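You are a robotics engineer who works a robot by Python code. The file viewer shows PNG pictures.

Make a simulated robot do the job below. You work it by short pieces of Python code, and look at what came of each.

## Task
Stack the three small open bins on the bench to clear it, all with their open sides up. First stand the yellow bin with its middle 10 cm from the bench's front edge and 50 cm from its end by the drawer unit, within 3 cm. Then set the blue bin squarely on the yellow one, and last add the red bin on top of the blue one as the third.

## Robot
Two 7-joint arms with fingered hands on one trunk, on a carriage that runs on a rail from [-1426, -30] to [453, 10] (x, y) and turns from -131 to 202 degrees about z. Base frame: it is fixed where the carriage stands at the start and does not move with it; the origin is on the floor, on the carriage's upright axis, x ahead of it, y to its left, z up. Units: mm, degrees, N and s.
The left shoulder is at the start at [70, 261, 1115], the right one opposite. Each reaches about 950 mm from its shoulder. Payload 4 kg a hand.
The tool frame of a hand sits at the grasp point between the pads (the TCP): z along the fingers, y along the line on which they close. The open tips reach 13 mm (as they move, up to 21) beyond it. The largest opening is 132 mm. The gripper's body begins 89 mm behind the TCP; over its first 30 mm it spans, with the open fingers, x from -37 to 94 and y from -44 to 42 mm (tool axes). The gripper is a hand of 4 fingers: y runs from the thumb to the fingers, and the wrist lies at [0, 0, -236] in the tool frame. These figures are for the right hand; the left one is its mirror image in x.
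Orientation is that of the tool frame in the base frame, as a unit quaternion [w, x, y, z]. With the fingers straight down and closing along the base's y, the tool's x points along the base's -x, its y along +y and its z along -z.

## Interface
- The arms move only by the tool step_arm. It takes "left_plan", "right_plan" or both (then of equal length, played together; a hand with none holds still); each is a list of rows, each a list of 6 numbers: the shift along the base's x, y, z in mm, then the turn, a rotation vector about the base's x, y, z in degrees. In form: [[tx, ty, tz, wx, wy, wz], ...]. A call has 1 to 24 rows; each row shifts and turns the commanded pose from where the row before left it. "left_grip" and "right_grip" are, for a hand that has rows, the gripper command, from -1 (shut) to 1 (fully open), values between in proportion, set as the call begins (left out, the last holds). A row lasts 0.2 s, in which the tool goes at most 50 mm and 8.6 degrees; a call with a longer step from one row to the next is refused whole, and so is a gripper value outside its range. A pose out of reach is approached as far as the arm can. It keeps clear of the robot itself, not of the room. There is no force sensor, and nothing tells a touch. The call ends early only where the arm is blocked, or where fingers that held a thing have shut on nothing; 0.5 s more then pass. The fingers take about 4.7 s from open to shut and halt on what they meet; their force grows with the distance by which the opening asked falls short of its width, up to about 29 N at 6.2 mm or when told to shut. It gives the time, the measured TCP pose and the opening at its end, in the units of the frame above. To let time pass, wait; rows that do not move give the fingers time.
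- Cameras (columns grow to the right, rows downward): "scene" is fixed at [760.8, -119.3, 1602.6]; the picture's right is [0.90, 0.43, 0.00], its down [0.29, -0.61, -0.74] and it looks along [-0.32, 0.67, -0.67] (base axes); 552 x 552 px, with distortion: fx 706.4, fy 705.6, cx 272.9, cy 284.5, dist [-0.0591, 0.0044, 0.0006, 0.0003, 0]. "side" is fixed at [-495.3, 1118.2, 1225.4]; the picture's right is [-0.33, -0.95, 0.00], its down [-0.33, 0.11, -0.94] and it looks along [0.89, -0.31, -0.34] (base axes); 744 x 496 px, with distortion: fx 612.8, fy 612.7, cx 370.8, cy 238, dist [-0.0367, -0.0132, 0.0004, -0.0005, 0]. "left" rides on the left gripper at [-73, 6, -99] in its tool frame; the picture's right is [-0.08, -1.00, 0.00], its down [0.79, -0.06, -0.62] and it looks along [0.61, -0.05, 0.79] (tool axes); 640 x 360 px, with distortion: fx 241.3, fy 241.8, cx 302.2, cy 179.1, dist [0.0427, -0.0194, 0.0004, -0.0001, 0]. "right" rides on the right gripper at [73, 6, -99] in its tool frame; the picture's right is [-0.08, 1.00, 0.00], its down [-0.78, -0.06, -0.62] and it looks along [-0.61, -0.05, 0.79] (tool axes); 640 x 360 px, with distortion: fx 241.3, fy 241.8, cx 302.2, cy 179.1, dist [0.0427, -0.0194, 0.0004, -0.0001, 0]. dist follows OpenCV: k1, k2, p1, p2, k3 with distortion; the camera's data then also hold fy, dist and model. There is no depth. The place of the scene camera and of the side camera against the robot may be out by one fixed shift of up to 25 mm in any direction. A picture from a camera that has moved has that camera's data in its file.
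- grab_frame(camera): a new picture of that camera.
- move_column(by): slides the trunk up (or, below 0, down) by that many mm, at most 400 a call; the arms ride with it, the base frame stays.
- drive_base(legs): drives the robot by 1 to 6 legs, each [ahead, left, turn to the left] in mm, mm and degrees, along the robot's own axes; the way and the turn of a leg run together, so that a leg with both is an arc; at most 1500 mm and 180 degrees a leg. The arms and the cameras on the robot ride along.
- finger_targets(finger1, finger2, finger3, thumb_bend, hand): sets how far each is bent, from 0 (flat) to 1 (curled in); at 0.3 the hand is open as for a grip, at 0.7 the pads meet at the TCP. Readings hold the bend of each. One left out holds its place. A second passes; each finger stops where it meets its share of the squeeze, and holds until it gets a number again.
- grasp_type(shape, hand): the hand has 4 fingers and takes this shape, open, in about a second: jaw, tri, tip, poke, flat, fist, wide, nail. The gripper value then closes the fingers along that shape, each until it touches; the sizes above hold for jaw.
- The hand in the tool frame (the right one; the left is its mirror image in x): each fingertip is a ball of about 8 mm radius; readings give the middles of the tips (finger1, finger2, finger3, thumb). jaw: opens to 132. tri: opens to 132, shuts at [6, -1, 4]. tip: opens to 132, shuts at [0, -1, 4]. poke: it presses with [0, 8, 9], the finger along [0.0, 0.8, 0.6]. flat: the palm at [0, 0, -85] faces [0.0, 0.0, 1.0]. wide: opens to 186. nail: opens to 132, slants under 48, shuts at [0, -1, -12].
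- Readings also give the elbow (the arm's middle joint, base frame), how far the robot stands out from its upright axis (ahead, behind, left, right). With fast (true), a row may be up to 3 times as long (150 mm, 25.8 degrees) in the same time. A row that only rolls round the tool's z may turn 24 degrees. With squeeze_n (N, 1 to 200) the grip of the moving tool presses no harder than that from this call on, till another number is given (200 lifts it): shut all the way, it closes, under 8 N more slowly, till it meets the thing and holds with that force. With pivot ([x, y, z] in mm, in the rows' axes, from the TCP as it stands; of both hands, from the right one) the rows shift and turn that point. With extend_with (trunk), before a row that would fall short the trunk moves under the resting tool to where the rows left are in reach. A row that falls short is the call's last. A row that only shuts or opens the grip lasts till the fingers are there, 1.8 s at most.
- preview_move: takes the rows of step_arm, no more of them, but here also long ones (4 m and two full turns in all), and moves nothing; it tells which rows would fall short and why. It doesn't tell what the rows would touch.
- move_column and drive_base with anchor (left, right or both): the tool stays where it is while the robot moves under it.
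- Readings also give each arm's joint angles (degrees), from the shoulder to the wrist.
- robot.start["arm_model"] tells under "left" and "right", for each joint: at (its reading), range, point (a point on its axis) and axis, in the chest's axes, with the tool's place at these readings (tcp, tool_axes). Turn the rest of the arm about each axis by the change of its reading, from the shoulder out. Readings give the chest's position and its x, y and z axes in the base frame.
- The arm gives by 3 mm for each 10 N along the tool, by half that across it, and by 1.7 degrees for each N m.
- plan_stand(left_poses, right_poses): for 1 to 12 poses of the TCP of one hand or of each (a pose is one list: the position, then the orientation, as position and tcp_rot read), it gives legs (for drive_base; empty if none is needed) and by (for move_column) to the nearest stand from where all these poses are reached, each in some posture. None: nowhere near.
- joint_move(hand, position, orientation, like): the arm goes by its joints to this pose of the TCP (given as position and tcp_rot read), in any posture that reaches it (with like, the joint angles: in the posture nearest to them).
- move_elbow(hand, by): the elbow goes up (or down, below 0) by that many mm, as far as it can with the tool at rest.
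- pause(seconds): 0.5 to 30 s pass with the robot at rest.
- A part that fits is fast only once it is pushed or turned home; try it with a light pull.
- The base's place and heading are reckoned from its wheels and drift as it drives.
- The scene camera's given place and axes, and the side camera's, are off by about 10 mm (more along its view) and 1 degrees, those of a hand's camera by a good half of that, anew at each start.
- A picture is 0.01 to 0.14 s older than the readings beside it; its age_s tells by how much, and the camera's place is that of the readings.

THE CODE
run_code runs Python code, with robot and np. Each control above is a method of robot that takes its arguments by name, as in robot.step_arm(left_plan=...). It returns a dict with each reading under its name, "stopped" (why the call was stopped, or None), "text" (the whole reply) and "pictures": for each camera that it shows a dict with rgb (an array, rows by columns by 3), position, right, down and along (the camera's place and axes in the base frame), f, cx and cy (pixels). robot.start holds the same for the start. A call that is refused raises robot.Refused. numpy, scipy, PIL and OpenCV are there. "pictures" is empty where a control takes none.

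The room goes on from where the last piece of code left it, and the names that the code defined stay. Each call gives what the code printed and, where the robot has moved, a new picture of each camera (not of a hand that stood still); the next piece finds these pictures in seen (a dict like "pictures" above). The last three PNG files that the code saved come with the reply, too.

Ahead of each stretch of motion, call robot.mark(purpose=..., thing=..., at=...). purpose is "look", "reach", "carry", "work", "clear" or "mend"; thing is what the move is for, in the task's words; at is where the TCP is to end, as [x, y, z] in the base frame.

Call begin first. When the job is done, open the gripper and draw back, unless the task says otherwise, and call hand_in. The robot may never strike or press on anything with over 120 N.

Request:
begin()

```text
The code runs in /workdir/runs/start0.
time: 0.0
left_position: [320.4, 448.1, 1028.3]
left_tcp_rot: [0.0, 0.0, 1.0, 0.0]
left_opening: 131.8
left_shape: jaw
left_bend: [0.3, 0.3, 0.3, 0.3]
left_fingertips: [[-22.9, 74.0, 4.8], [0.5, 74.0, 4.9], [22.8, 74.8, 4.7], [0.0, -75.5, 5.3]]
left_joint angles: [35.7, 105.0, -18.3, 121.7, -69.9, 98.6, -63.7]
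left_elbow: [44.4, 623.3, 1201.7]
right_position: [624.5, 12.7, 991.2]
right_tcp_rot: [0.0, 0.0, 1.0, 0.0]
right_opening: 131.8
right_shape: jaw
right_bend: [0.3, 0.3, 0.3, 0.3]
right_fingertips: [[22.9, 74.3, 5.3], [0.9, 74.3, 5.2], [-23.2, 73.8, 5.0], [0.1, -74.9, 3.4]]
right_joint angles: [87.0, 3.5, -66.8, 79.0, 82.1, -111.9, -16.7]
right_elbow: [445.9, -257.2, 1105.2]
trunk travel left (down, up): [-593.0, 347.0]
robot x, y, heading: [-1.1, -0.8, -0.1]
stands out: [668.0, 1639.0, 700.0, 332.0]
chest position: [0.0, -0.1, 1114.7]
chest axes: [[1.0, 0.0, 0.0], [0.0, 1.0, 0.0], [0.0, 0.0, 1.0]]
at 0 s; pictures: scene, right, left, side
```

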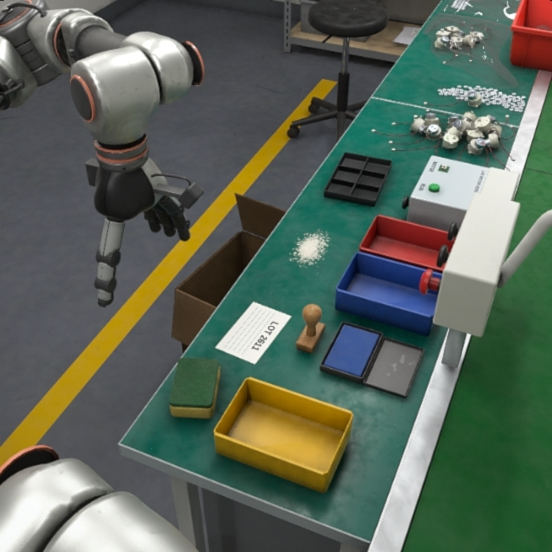

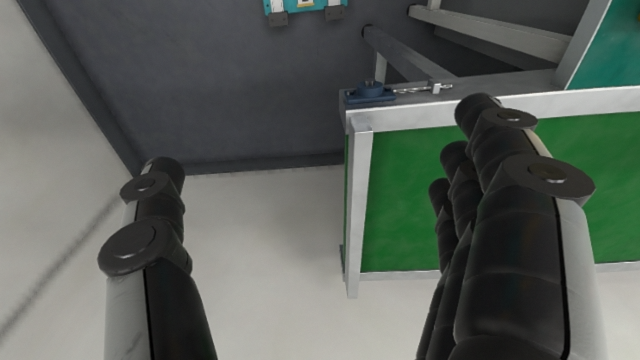

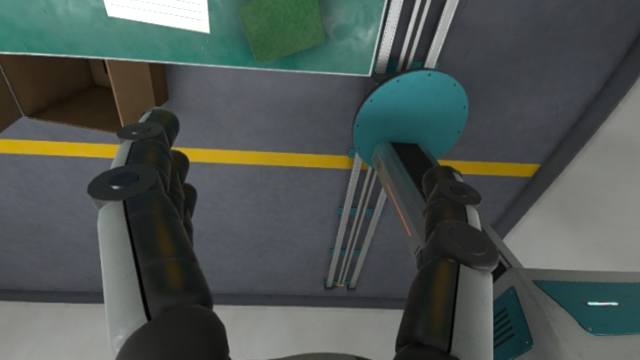

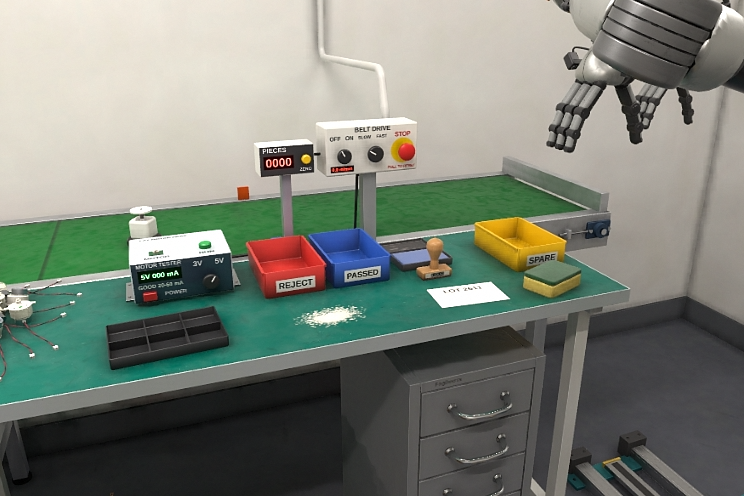

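```python
import cv2, json
from PIL import Image
S=robot.start
print({k:(v if k not in('pictures','text') else '...') for k,v in S.items()})
for k,p in S['pictures'].items():
    print(k,{a:(b if a!='rgb' else b.shape) for a,b in p.items()})
P0=S['pictures']
def save(im,name,box=None,sc=2):
    if box: im=im[box[1]:box[3],box[0]:box[2]]
    Image.fromarray(cv2.resize(np.ascontiguousarray(im),None,fx=sc,fy=sc,interpolation=cv2.INTER_CUBIC)).save(name)
save(P0['scene']['rgb'],'scene.png',None,2.5)
save(P0['side']['rgb'],'side.png',None,2)
```

```text
{'stopped': None, 'text': '...', 'time': 0.0, 'left_position': [320.4, 448.1, 1028.3], 'left_tcp_rot': [0.0, 0.0, 1.0, 0.0], 'left_opening': 131.8, 'left_shape': 'jaw', 'left_bend': [0.3, 0.3, 0.3, 0.3], 'left_fingertips': [[-22.9, 74.0, 4.8], [0.5, 74.0, 4.9], [22.8, 74.8, 4.7], [0.0, -75.5, 5.3]], 'left_joint angles': [35.7, 105.0, -18.3, 121.7, -69.9, 98.6, -63.7], 'left_elbow': [44.4, 623.3, 1201.7], 'right_position': [624.5, 12.7, 991.2], 'right_tcp_rot': [0.0, 0.0, 1.0, 0.0], 'right_opening': 131.8, 'right_shape': 'jaw', 'right_bend': [0.3, 0.3, 0.3, 0.3], 'right_fingertips': [[22.9, 74.3, 5.3], [0.9, 74.3, 5.2], [-23.2, 73.8, 5.0], [0.1, -74.9, 3.4]], 'right_joint angles': [87.0, 3.5, -66.8, 79.0, 82.1, -111.9, -16.7], 'right_elbow': [445.9, -257.2, 1105.2], 'trunk travel left (down, up)': [-593.0, 347.0], 'robot x, y, heading': [-1.1, -0.8, -0.1], 'stands out': [668.0, 1639.0, 700.0, 332.0], 'chest position': [0.0, -0.1, 1114.7], 'chest axes': [[1.0, 0.0, 0.0], [0.0, 1.0, 0.0], [0.0, 0.0, 1.0]], 'pictures': '...', 'arm_model': {'left': {'at': [35.68, 105.03, -18.34, 121.68, -69.88, 98.62, -63.69], 'range': [[-66.0, 170.0], [-23.0, 147.0], [-147.0, 147.0], [2.0, 144.0], [-164.0, 164.0], [-115.0, 115.0], [-172.0, 172.0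]], 'point': [[70.0, 187.9, 0.0], [70.0, 261.0, 0.0], [53.1, 369.0, 23.6], [43.4, 623.4, 88.1], [148.6, 604.2, 114.7], [319.1, 447.8, 148.5], [319.2, 447.8, 93.5]], 'axis': [[0.0, -1.0, 0.0], [0.8123, 0.0, 0.5833], [0.1513, -0.9658, -0.2107], [0.2791, 0.2462, -0.9282], [-0.8864, 0.4378, -0.1504], [0.4427, 0.8967, 0.0004], [-0.0007, -0.0001, 1.0]], 'slides': [False, False, False, False, False, False, False], 'tcp': [319.3, 447.8, -87.9], 'tool_axes': [[-1.0, -0.0005, -0.0007], [-0.0005, 1.0, 0.0001], [0.0007, 0.0001, -1.0]]}, 'right': {'at': [86.96, 3.54, -66.81, 78.98, 82.15, -111.9, -16.75], 'range': [[-66.0, 170.0], [-23.0, 147.0], [-147.0, 147.0], [2.0, 144.0], [-164.0, 164.0], [-115.0, 115.0], [-172.0, 172.0]], 'point': [[70.0, -187.9, 0.0], [70.0, -261.0, 0.0], [181.4, -267.9, -5.9], [443.8, -255.3, -7.5], [502.2, -168.7, 28.0], [624.1, 12.3, 111.7], [624.1, 12.3, 56.7]], 'axis': [[0.0, -1.0, 0.0], [-0.053, 0.0, -0.9986], [0.9967, -0.0618, -0.0529], [0.0245, -0.393, 0.9192], [0.2667, 0.8887, 0.3729], [0.9578, -0.2875, 0.0002], [0.0001, -0.0002, -1.0]], 'slides': [False, False, False, False, False, False, False], 'tcp': [624.2, 12.3, -124.6], 'tool_axes': [[-1.0, -0.0006, -0.0001], [-0.0006, 1.0, -0.0002], [0.0001, -0.0002, -1.0]]}}}
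scene {'position': array([ 760.8, -119.3, 1602.6]), 'right': array([0.9014, 0.433 , 0.    ]), 'down': array([ 0.2919, -0.6077, -0.7386]), 'along': array([-0.3198,  0.6658, -0.6742]), 'f': 706.4, 'cx': 272.9, 'cy': 284.5, 'fy': 705.6, 'dist': array([-0.0591,  0.0044,  0.0006,  0.0003,  0.    ]), 'model': 'radial', 'age_s': 0.022, 'rgb': (552, 552, 3)}
right {'position': array([ 551.4,   17.3, 1089. ]), 'right': array([7.760e-02, 9.969e-01, 2.000e-04]), 'down': array([ 0.7841, -0.0612,  0.6176]), 'along': array([ 0.6157, -0.0477, -0.7865]), 'f': 241.3, 'cx': 302.2, 'cy': 179.1, 'fy': 241.8, 'dist': array([ 0.0427, -0.0194,  0.0004, -0.0001,  0.    ]), 'model': 'radial', 'age_s': 0.031, 'rgb': (360, 640, 3)}
left {'position': array([ 392.3,  453.7, 1127. ]), 'right': array([ 7.85e-02, -9.97e-01, -3.00e-04]), 'down': array([-0.7849, -0.062 ,  0.6165]), 'along': array([-0.6146, -0.0481, -0.7874]), 'f': 241.3, 'cx': 302.2, 'cy': 179.1, 'fy': 241.8, 'dist': array([ 0.0427, -0.0194,  0.0004, -0.0001,  0.    ]), 'model': 'radial', 'age_s': 0.033, 'rgb': (360, 640, 3)}
side {'position': array([-495.3, 1118.2, 1225.4]), 'right': array([-0.3267, -0.9451,  0.    ]), 'down': array([-0.3255,  0.1125, -0.9388]), 'along': array([ 0.8873, -0.3067, -0.3444]), 'f': 612.8, 'cx': 370.8, 'cy': 238.0, 'fy': 612.7, 'dist': array([-0.0367, -0.0132,  0.0004, -0.0005,  0.    ]), 'model': 'radial', 'age_s': 0.024, 'rgb': (496, 744, 3)}
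at 0 s; pictures: scene.png, side.png
```

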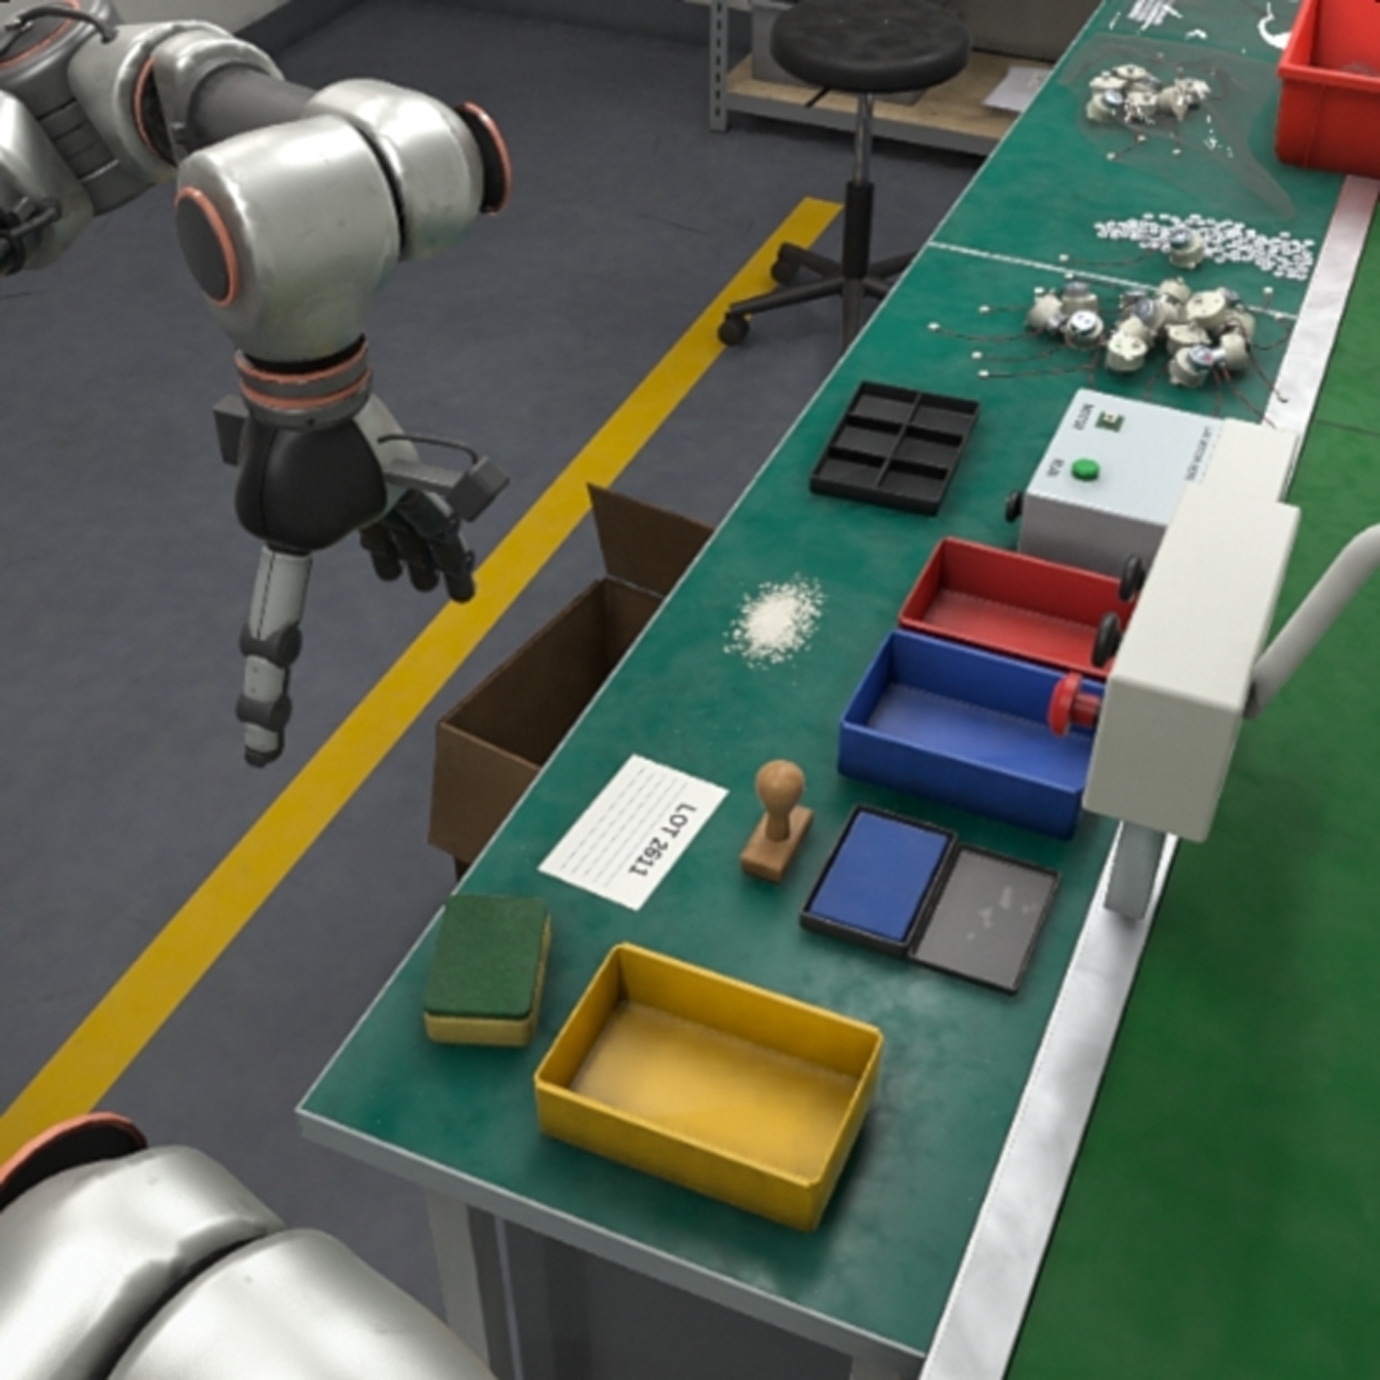

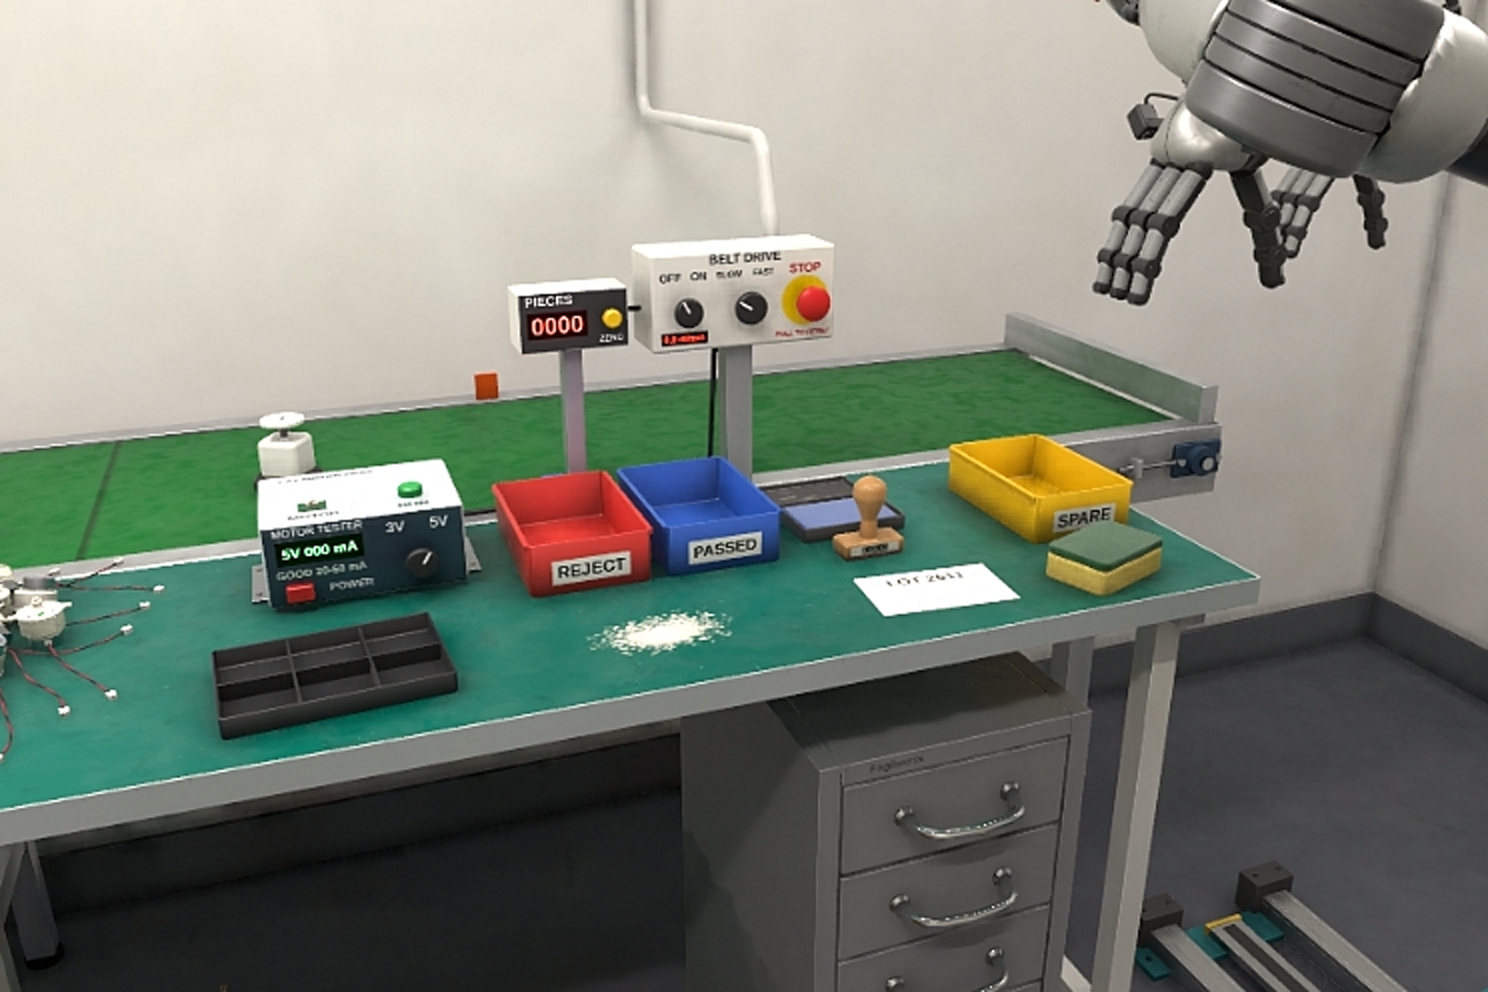

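```python
def Kof(c): return np.array([[c['f'],0,c['cx']],[0,c.get('fy',c['f']),c['cy']],[0,0,1.]])
def Rof(c):
    R=np.array([c['right'],c['down'],c['along']],float); U,_,Vt=np.linalg.svd(R); return U@Vt
def ray(c,uv):
    n=cv2.undistortPointsIter(np.array([[uv]],float),Kof(c),np.array(c['dist'],float),None,None,(3,50,1e-9))[0,0]
    d=Rof(c).T@np.array([n[0],n[1],1.]); return np.array(c['position'],float),d/np.linalg.norm(d)
def proj(c,X):
    X=np.atleast_2d(np.array(X,float)); Y=(X-c['position'])@Rof(c).T
    return cv2.projectPoints(Y,np.zeros(3),np.zeros(3),Kof(c),np.array(c['dist'],float))[0][:,0]
def onz(c,uv,z):
    o,d=ray(c,uv); return o+d*(z-o[2])/d[2]
def tri(*obs):
    A=np.zeros((3,3));b=np.zeros(3);rs=[ray(c,uv) for c,uv in obs]
    for o,d in rs:
        M=np.eye(3)-np.outer(d,d);A+=M;b+=M@o
    X=np.linalg.solve(A,b); return X,[float(np.linalg.norm(np.cross(X-o,d))) for o,d in rs]
def zoom(c,box,name,sc=6,pts=None,step=10,lines=None):
    im=c['rgb'][box[1]:box[3],box[0]:box[2]]
    im=cv2.resize(np.ascontiguousarray(im),None,fx=sc,fy=sc,interpolation=cv2.INTER_CUBIC)
    T=lambda p:(int(round((p[0]-box[0]+.5)*sc-.5)),int(round((p[1]-box[1]+.5)*sc-.5)))
    for x in range((box[0]//step+1)*step,box[2],step):
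        u=T((x,0))[0]; cv2.line(im,(u,0),(u,8),(255,255,255),1); cv2.putText(im,str(x),(u-12,20),0,0.38,(255,255,255),1)
    for y in range((box[1]//step+1)*step,box[3],step):
        v=T((0,y))[1]; cv2.line(im,(0,v),(8,v),(255,255,255),1); cv2.putText(im,str(y),(10,v+4),0,0.38,(255,255,255),1)
    if lines is not None:
        for a,b in lines: cv2.line(im,T(a),T(b),(255,0,255),1,cv2.LINE_AA)
    if pts is not None:
        for p in pts: cv2.circle(im,T(p),3,(255,0,255),1,cv2.LINE_AA)
    Image.fromarray(im).save(name)
np.set_printoptions(precision=1,suppress=True)
sc,sd=P0['scene'],P0['side']
zoom(sc,(110,340,370,520),'a.png',5)
zoom(sd,(420,200,640,320),'b.png',6)
zoom(sd,(230,210,410,340),'c.png',7)
```

```text
at 0 s; pictures: a.png, b.png, c.png
```

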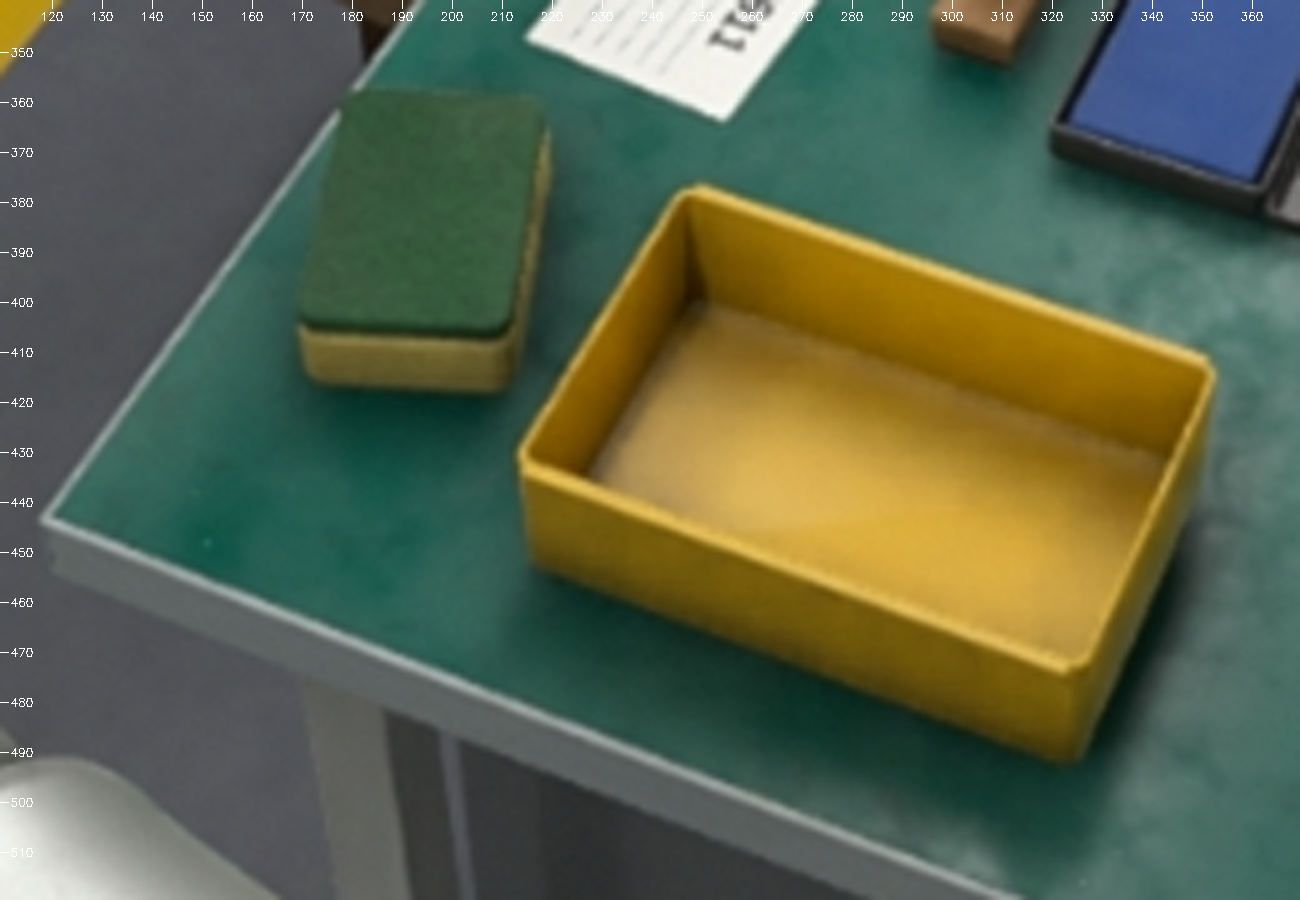

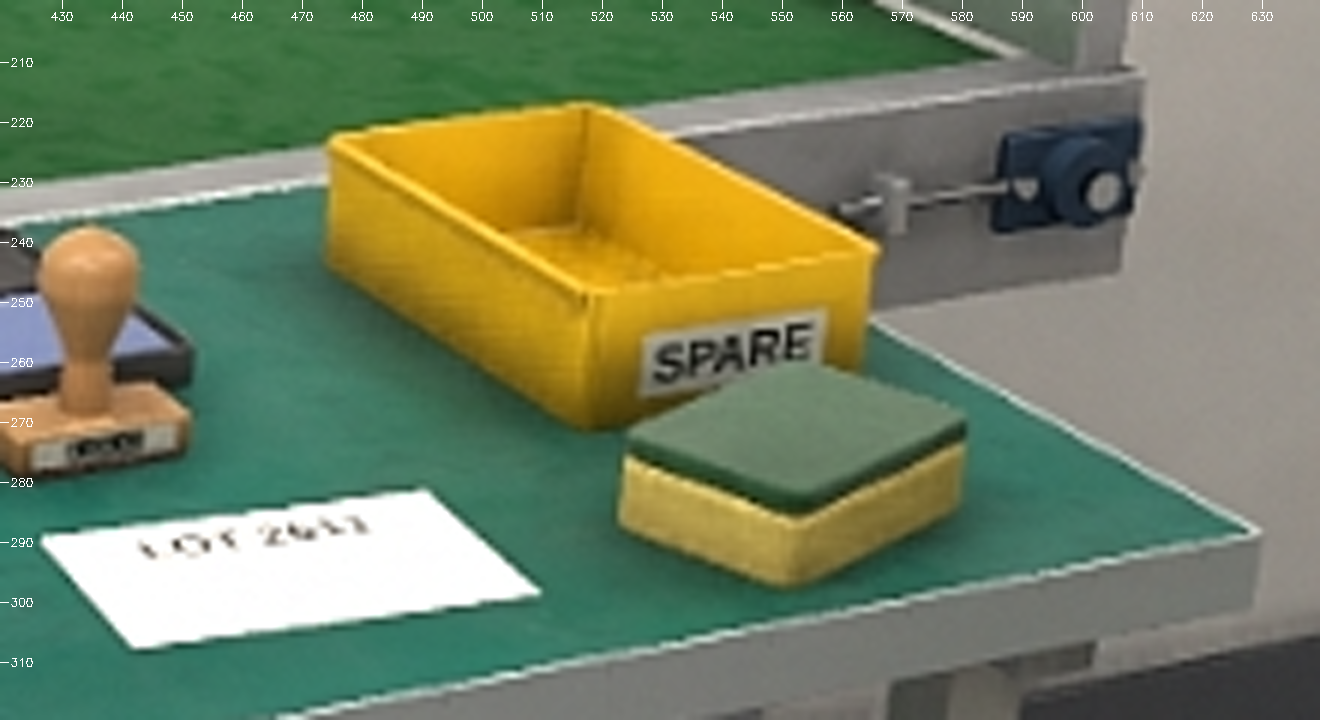

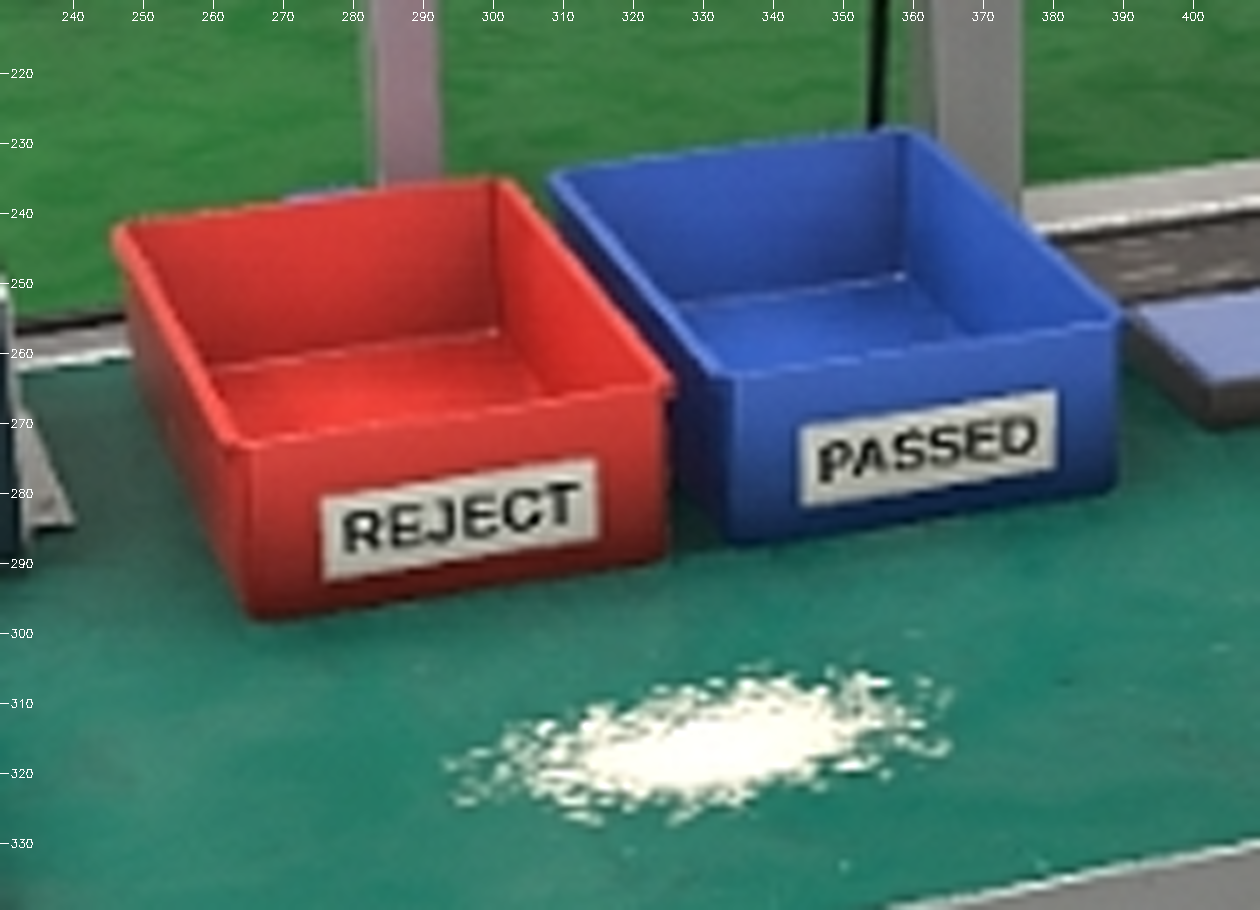

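```python
zoom(sc,(310,190,480,350),'a.png',7)
zoom(sc,(200,210,350,380),'b.png',7)
zoom(P0['left'],(80,0,420,110),'c.png',4,step=20)
```

```text
at 0 s; pictures: a.png, b.png, c.png
```

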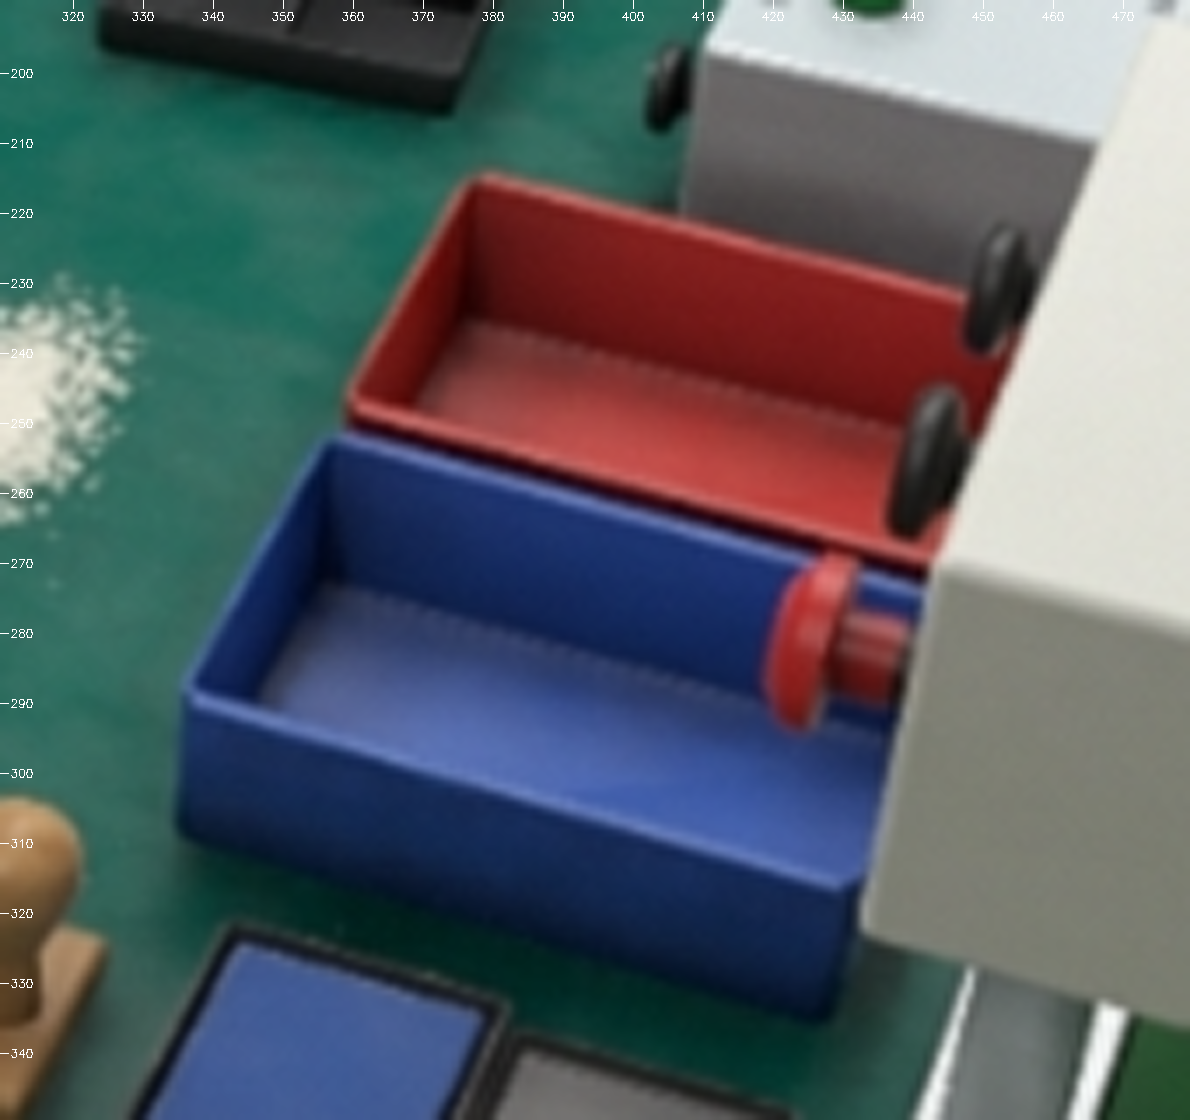

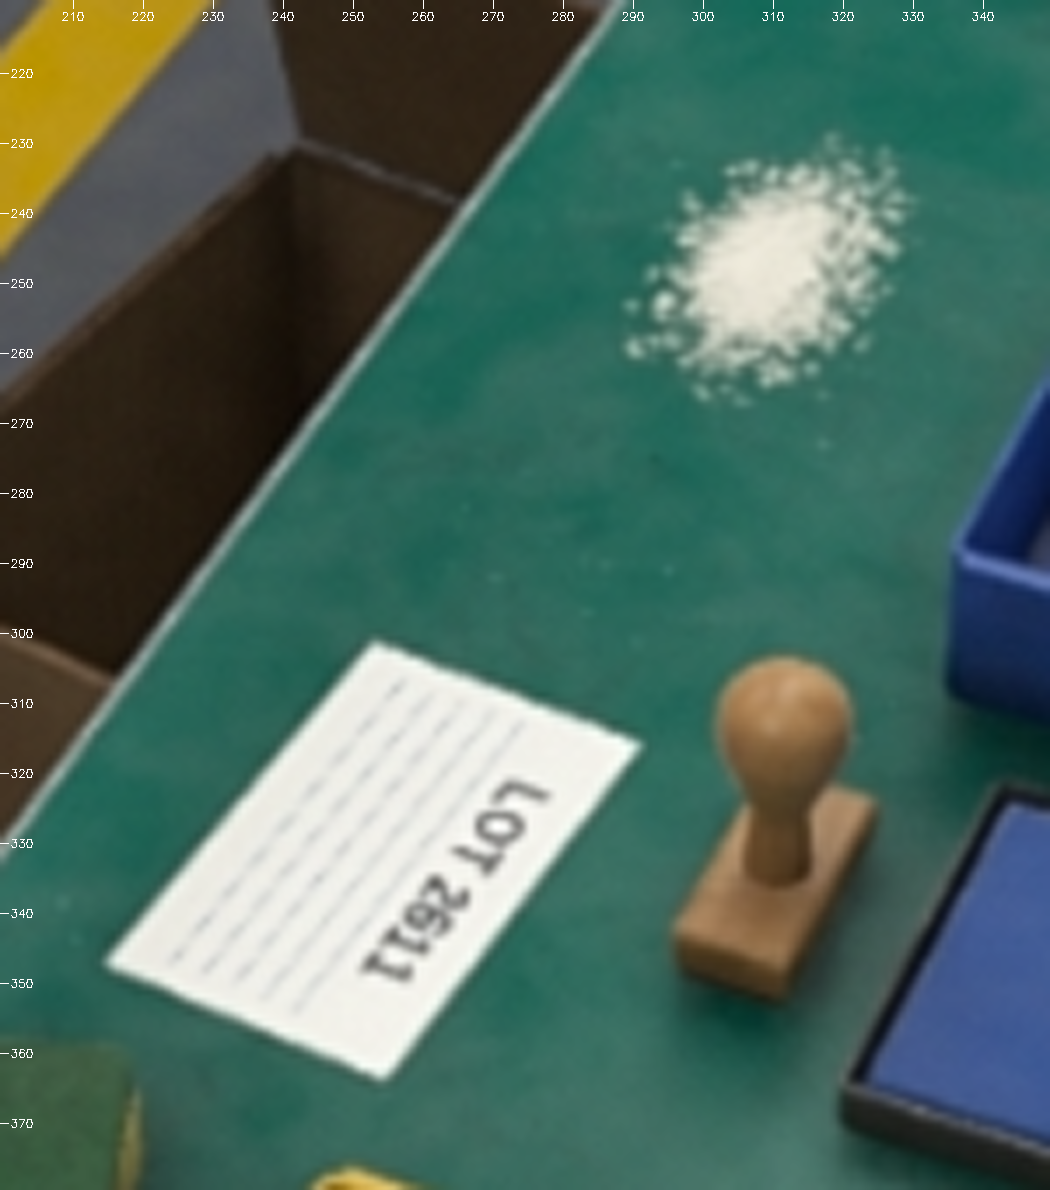

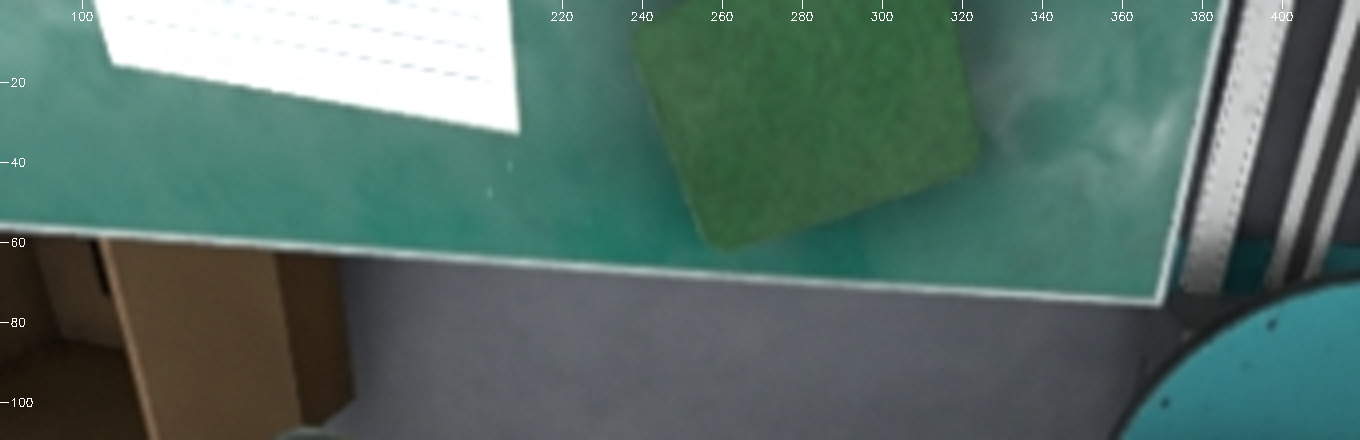

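```python
def Z(box,s): return lambda u,v:(box[0]+(u+.5)/s-.5, box[1]+(v+.5)/s-.5)
A1=Z((110,340),5);B1=Z((420,200),6);C1=Z((230,210),7);A2=Z((310,190),7);B2=Z((200,210),7);C2=Z((80,0),4)
lf=P0['left']; rt=P0['right']
SC=Z((0,0),2.5); SD=Z((0,0),2)
obs={
'corner':dict(scene=A1(40,520),side=B1(1262,531),left=C2(1162,306)),
'card_fn':dict(scene=B2(103,963),side=B1(542,594),left=C2(520,134)),
'card_ff':dict(scene=B2(375,640),side=B1(136,650),left=C2(113,65)),
'card_bf':dict(scene=B2(643,744),side=B1(39,538)),
'card_bn':dict(scene=B2(386,1082),side=B1(427,488)),
'Y_fn':dict(scene=A1(518,461),side=B1(882,246)),
'Y_ff':dict(scene=A1(688,183),side=B1(587,297)),
'Y_bf':dict(scene=A1(1218,362),side=B1(326,138)),
'Y_bn':dict(scene=A1(1078,675),side=B1(595,101)),
'B_fn':dict(scene=A2(182,696),side=C1(1123,318)),
'B_ff':dict(scene=A2(333,430),side=C1(716,380)),
'B_bn':dict(scene=A2(850,890),side=C1(908,127)),
'R_fn':dict(scene=A2(345,408),side=C1(675,381)),
'R_ff':dict(scene=A2(473,170),side=C1(227,448)),
'btn':dict(scene=SC(1085,466),side=SD(410,486)),
'tester':dict(scene=A2(704,47),side=SD(462,507)),
'stamp':dict(scene=B2(784,716),side=B1(89,272)),
'powder':dict(scene=B2(768,268),side=C1(700,750)),
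'ctl_tn':dict(scene=A2(938,565),side=SD(833,243)),
'ctl_bn':dict(scene=A2(862,930),side=SD(833,337)),
'stop':dict(scene=A2(790,645),side=SD(815,302)),
}
for k,o in obs.items():
    X,e=tri((sc,o['scene']),(sd,o['side'])); print(k,X,np.round(e,1), end=' ')
    if 'left' in o:
        print(tri((sc,o['scene']),(lf,o['left'])),tri((sd,o['side']),(lf,o['left'])),end='')
    print()
from scipy.spatial.transform import Rotation as Rot
def Rq(q): return Rot.from_quat([q[1],q[2],q[3],q[0]]).as_matrix()
def tips(r,h): return np.array(r[h+'_position'])+np.array(r[h+'_fingertips'])@Rq(r[h+'_tcp_rot']).T
zoom(sc,(70,170,220,320),'a.png',6,pts=proj(sc,tips(S,'left')))
zoom(sd,(530,60,710,170),'b.png',7,pts=proj(sd,np.vstack([tips(S,'left'),tips(S,'right')])))
zoom(lf,(80,90,520,260),'c.png',3,pts=proj(lf,tips(S,'left')),step=20)
```

```text
corner [309.1 324.4 751.4] [9.2 9.2] (array([287.6, 335.4, 718. ]), [2.719373738736248, 2.7193737387361776]) (array([300. , 347.6, 760.4]), [1.2591895502792623, 1.2591895502793875])
card_fn [341.5 556.7 749. ] [12.4 12.4] (array([321.8, 580.9, 709.6]), [7.910143895062448, 7.910143895062588]) (array([336.6, 571.9, 758.4]), [1.826541565008837, 1.826541565008908])
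card_ff [347.5 685.6 747.4] [13. 13.] (array([333.2, 708. , 720.5]), [10.495004519568718, 10.49500451956897]) (array([344.6, 697.5, 756.4]), [2.6083374808110835, 2.608337480811303])
card_bf [423.5 681.8 747.8] [13.6 13.6] 
card_bn [417.6 552.4 749.7] [12.4 12.4] 
Y_fn [443.  373.7 802.3] [9.9 9.9] 
Y_ff [438.1 487.4 798.8] [11.5 11.5] 
Y_bf [602.8 494.1 799.1] [11.3 11.3] 
Y_bn [607.2 380.3 800.8] [10.9 10.9] 
B_fn [482.9 729.9 797. ] [14.6 14.6] 
B_ff [478.6 843.4 795.5] [14.7 14.7] 
B_bn [647.3 736.9 796.3] [14.6 14.6] 
R_fn [478.5 853.7 796. ] [15.4 15.4] 
R_ff [472.6 969.2 795. ] [16. 16.] 
btn [ 553.6 1055.7  832.2] [16.3 16.3] 
tester [ 519.6 1015.7  821.2] [15. 15.] 
stamp [473.8 645.4 811.5] [13.1 13.1] 
powder [375.3 874.7 744.5] [17.4 17.4] 
ctl_tn [ 667.8  606.6 1007.7] [13.5 13.5] 
ctl_bn [668.4 604.7 910.1] [11.5 11.5] 
stop [639.6 635.9 953.3] [14.5 14.5]
at 0 s; pictures: a.png, b.png, c.png
```

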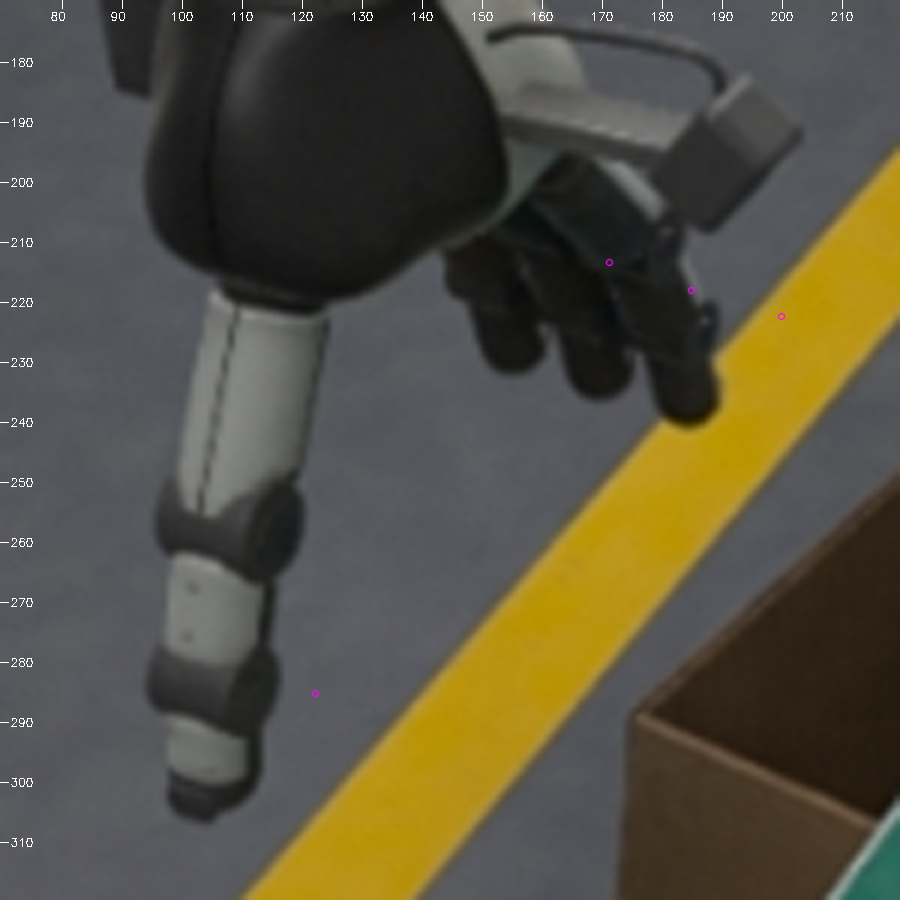

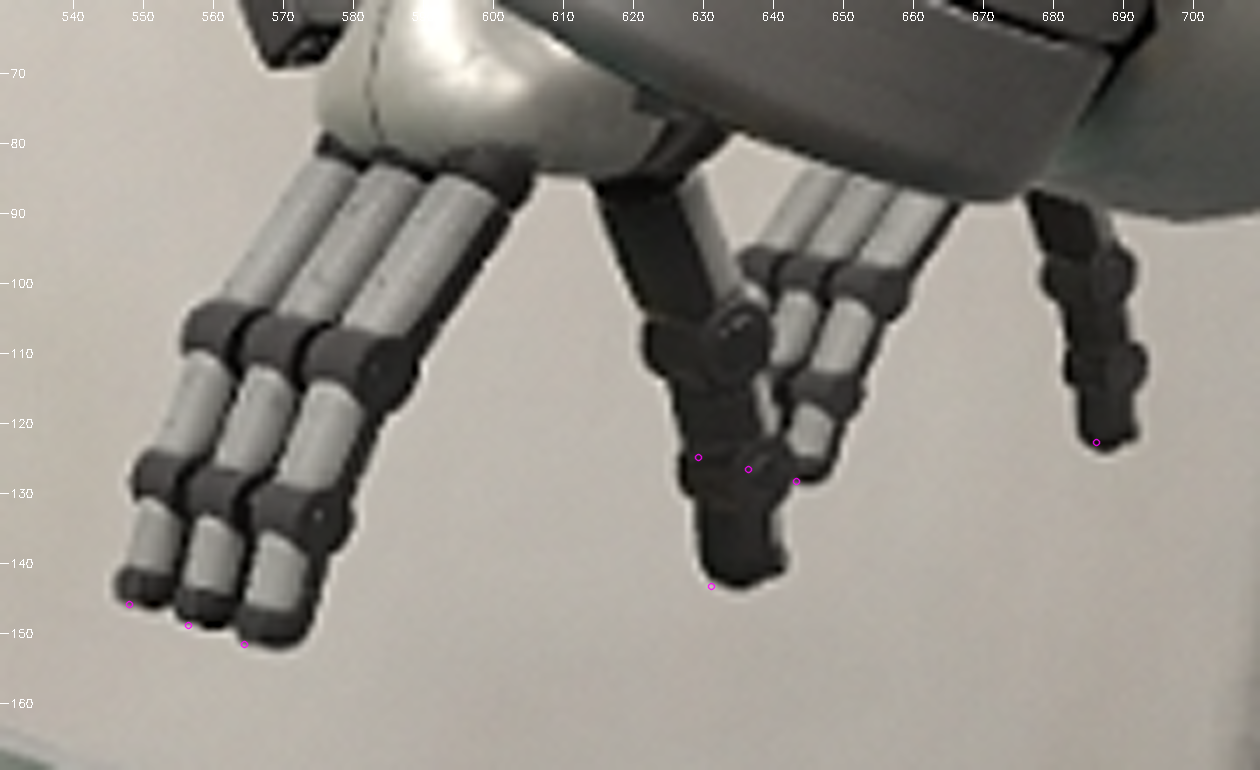

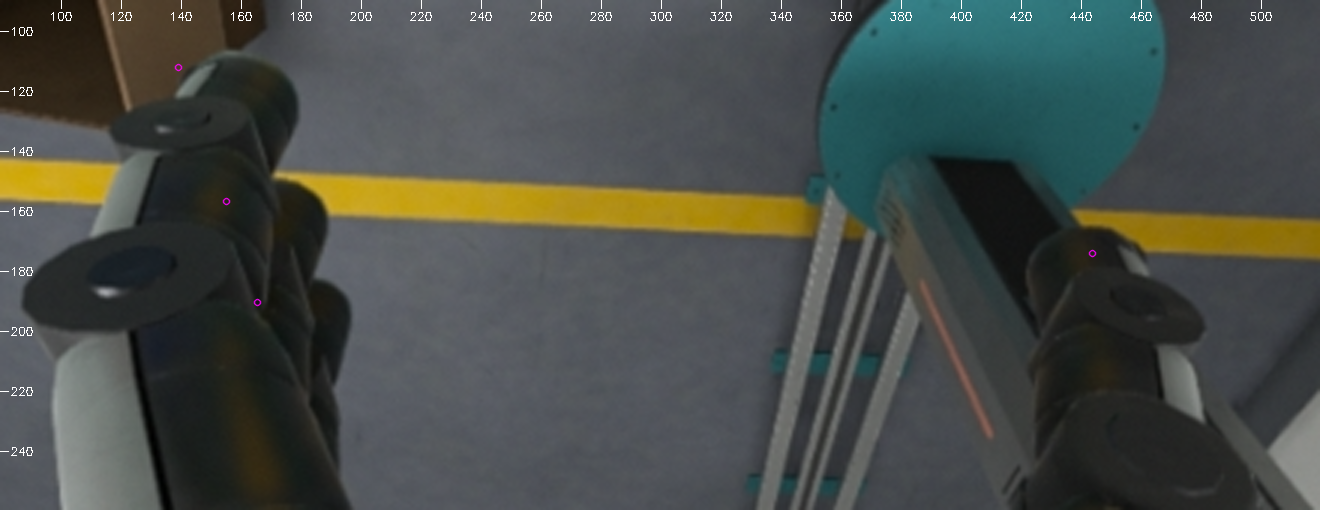

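```python
from scipy.optimize import least_squares
def corr(c,p):
    # p: shift and rotation in camera axes
    R=Rof(c); R2=Rot.from_rotvec(np.radians(p[3:6])).as_matrix().T@R
    d=dict(c); d['position']=np.array(c['position'])+R.T@p[:3]; d['right'],d['down'],d['along']=R2; return d
A3=Z((70,170),6);B3=Z((530,60),7);C3=Z((80,90),3)
tl,tr=tips(S,'left'),tips(S,'right')
known=[('scene',sc,tl[0],A3(686,393),1),('scene',sc,tl[1],A3(599,366),1),('scene',sc,tl[2],A3(513,342),1),('scene',sc,tl[3],A3(213,772),1),
('side',sd,tl[0],B3(150,574),1),('side',sd,tl[1],B3(213,595),1),('side',sd,tl[2],B3(279,614),1),('side',sd,tl[3],B3(736,552),1),('side',sd,tr[3],B3(1104,426),1),('side',sd,tr[0],B3(806,460),1),
('left',lf,tl[0],C3(240,104),2.5),('left',lf,tl[1],C3(278,227),2.5),('left',lf,tl[2],C3(306,322),2.5),('left',lf,tl[3],C3(1085,280),2.5)]
OBS={k:[(n,P0[n],uv) for n,uv in o.items()] for k,o in obs.items()}
table=['corner','card_fn','card_ff','card_bf','card_bn']
rims=[k for k in OBS if k[:2] in('Y_','B_','R_')]
loose={'btn':1.2,'stamp':1.2,'powder':2,'stop':2.5,'ctl_tn':1.2,'ctl_bn':1.2,'tester':1}
def BA():
    names=list(OBS); cams=['scene','side','left']
    x0=np.concatenate([np.zeros(18),[750,800]]+[tri(*[(c,uv) for n,c,uv in OBS[k]])[0] for k in names])
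    def res(x):
        cp={n:x[6*i:6*i+6] for i,n in enumerate(cams)}; r=[]
        for n in cams:
            s=[13,13,16,.8,.8,.8] if n!='left' else [4,4,6,.5,.5,.5]
            r+=list(cp[n]/s)
        for n,c,X,uv,s in known: r+=list((proj(corr(c,cp[n]),X)[0]-uv)/s)
        for i,k in enumerate(names):
            X=x[20+3*i:23+3*i]
            for n,c,uv in OBS[k]: r+=list((proj(corr(c,cp[n]),X)[0]-uv)/loose.get(k,0.4 if k in table else .7))
            if k in table: r.append((X[2]-x[18])/.4)
            if k in rims: r.append((X[2]-x[19])/.5)
        return np.array(r)
    s=least_squares(res,x0); x=s.x; sdv=np.sqrt(np.diag(np.linalg.inv(s.jac.T@s.jac)))
    print('cost',2*s.cost,'dof',len(s.fun)-len(x),'table,rim',x[18:20],sdv[18:20])
    CP={n:x[6*i:6*i+6] for i,n in enumerate(cams)}
    for n in cams: print(n,np.round(CP[n],2).tolist())
    PT={k:x[20+3*i:23+3*i] for i,k in enumerate(names)}
    for i,k in enumerate(names): print(k,PT[k],sdv[20+3*i:23+3*i])
    return CP,PT
CP,PT=BA()
scC,sdC,lfC=corr(sc,CP['scene']),corr(sd,CP['side']),corr(lf,CP['left'])
zt=PT['corner'][2]
print('front edge',[onz(scC,p,zt) for p in (B2(0,838),B2(608,0),SC(927,243))],[onz(sdC,p,zt) for p in (C1(1260,847),SD(0,811))])
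print('end edge',onz(scC,A1(1010,900),zt),onz(scC,SC(925,1360),zt),onz(lfC,C2(1230,0),zt))
```

```text
cost 23.872383496981087 dof 67 table,rim [751.6 800.7] [2.2 2. ]
scene [11.24, -2.93, 2.11, 0.82, 0.54, 0.44]
side [-10.31, 8.31, 8.63, 0.21, 0.3, 0.27]
left [-4.13, -3.33, -9.02, 0.22, 0.2, 0.08]
corner [306.9 347.9 751.4] [1.3 1.3 2.2]
card_fn [343.  577.3 751.6] [1.5 1.3 2.2]
card_ff [351.2 704.3 751.6] [1.8 2.  2.3]
card_bf [428.3 698.9 751.6] [1.9 2.2 2.3]
card_bn [420.  571.3 751.7] [1.7 1.5 2.3]
Y_fn [443.1 393.8 800.9] [1.7 1.4 2. ]
Y_ff [440.1 505.9 800.6] [1.7 1.5 2. ]
Y_bf [607.3 508.9 800.7] [2.5 1.8 2.1]
Y_bn [609.9 395.9 800.8] [2.5 1.6 2.1]
B_fn [489.7 744.7 800.8] [2.3 2.7 2.1]
B_ff [487.4 857.  800.7] [2.5 3.4 2.1]
B_bn [655.7 748.2 800.6] [2.9 3.1 2.1]
R_fn [487.6 867.3 800.8] [2.6 3.4 2.1]
R_ff [483.8 981.9 800.8] [2.9 4.2 2.1]
btn [ 567.6 1066.5  838.3] [3.7 5.2 2.7]
tester [ 532.4 1027.1  827. ] [3.3 4.7 2.5]
stamp [479.  661.3 814.4] [2.6 2.8 2.6]
powder [383.3 890.6 750.5] [4.3 4.5 3.9]
ctl_tn [ 676.9  615.6 1009.8] [3.  3.1 2.2]
ctl_bn [676.5 615.8 912.8] [3.  3.  2.5]
stop [648.  646.  955.5] [4.2 5.1 4.1]
front edge [array([300.2, 603.3, 751.4]), array([291.3, 983.5, 751.4]), array([ 283.4, 1539.6,  751.4])] [array([296.3, 786.7, 751.4]), array([ 286.4, 1358.9,  751.4])]
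end edge [609.7 354.8 751.4] [691.4 354.3 751.4] [397.  350.2 751.4]
at 0 s; pictures: none, as the robot has not moved
```

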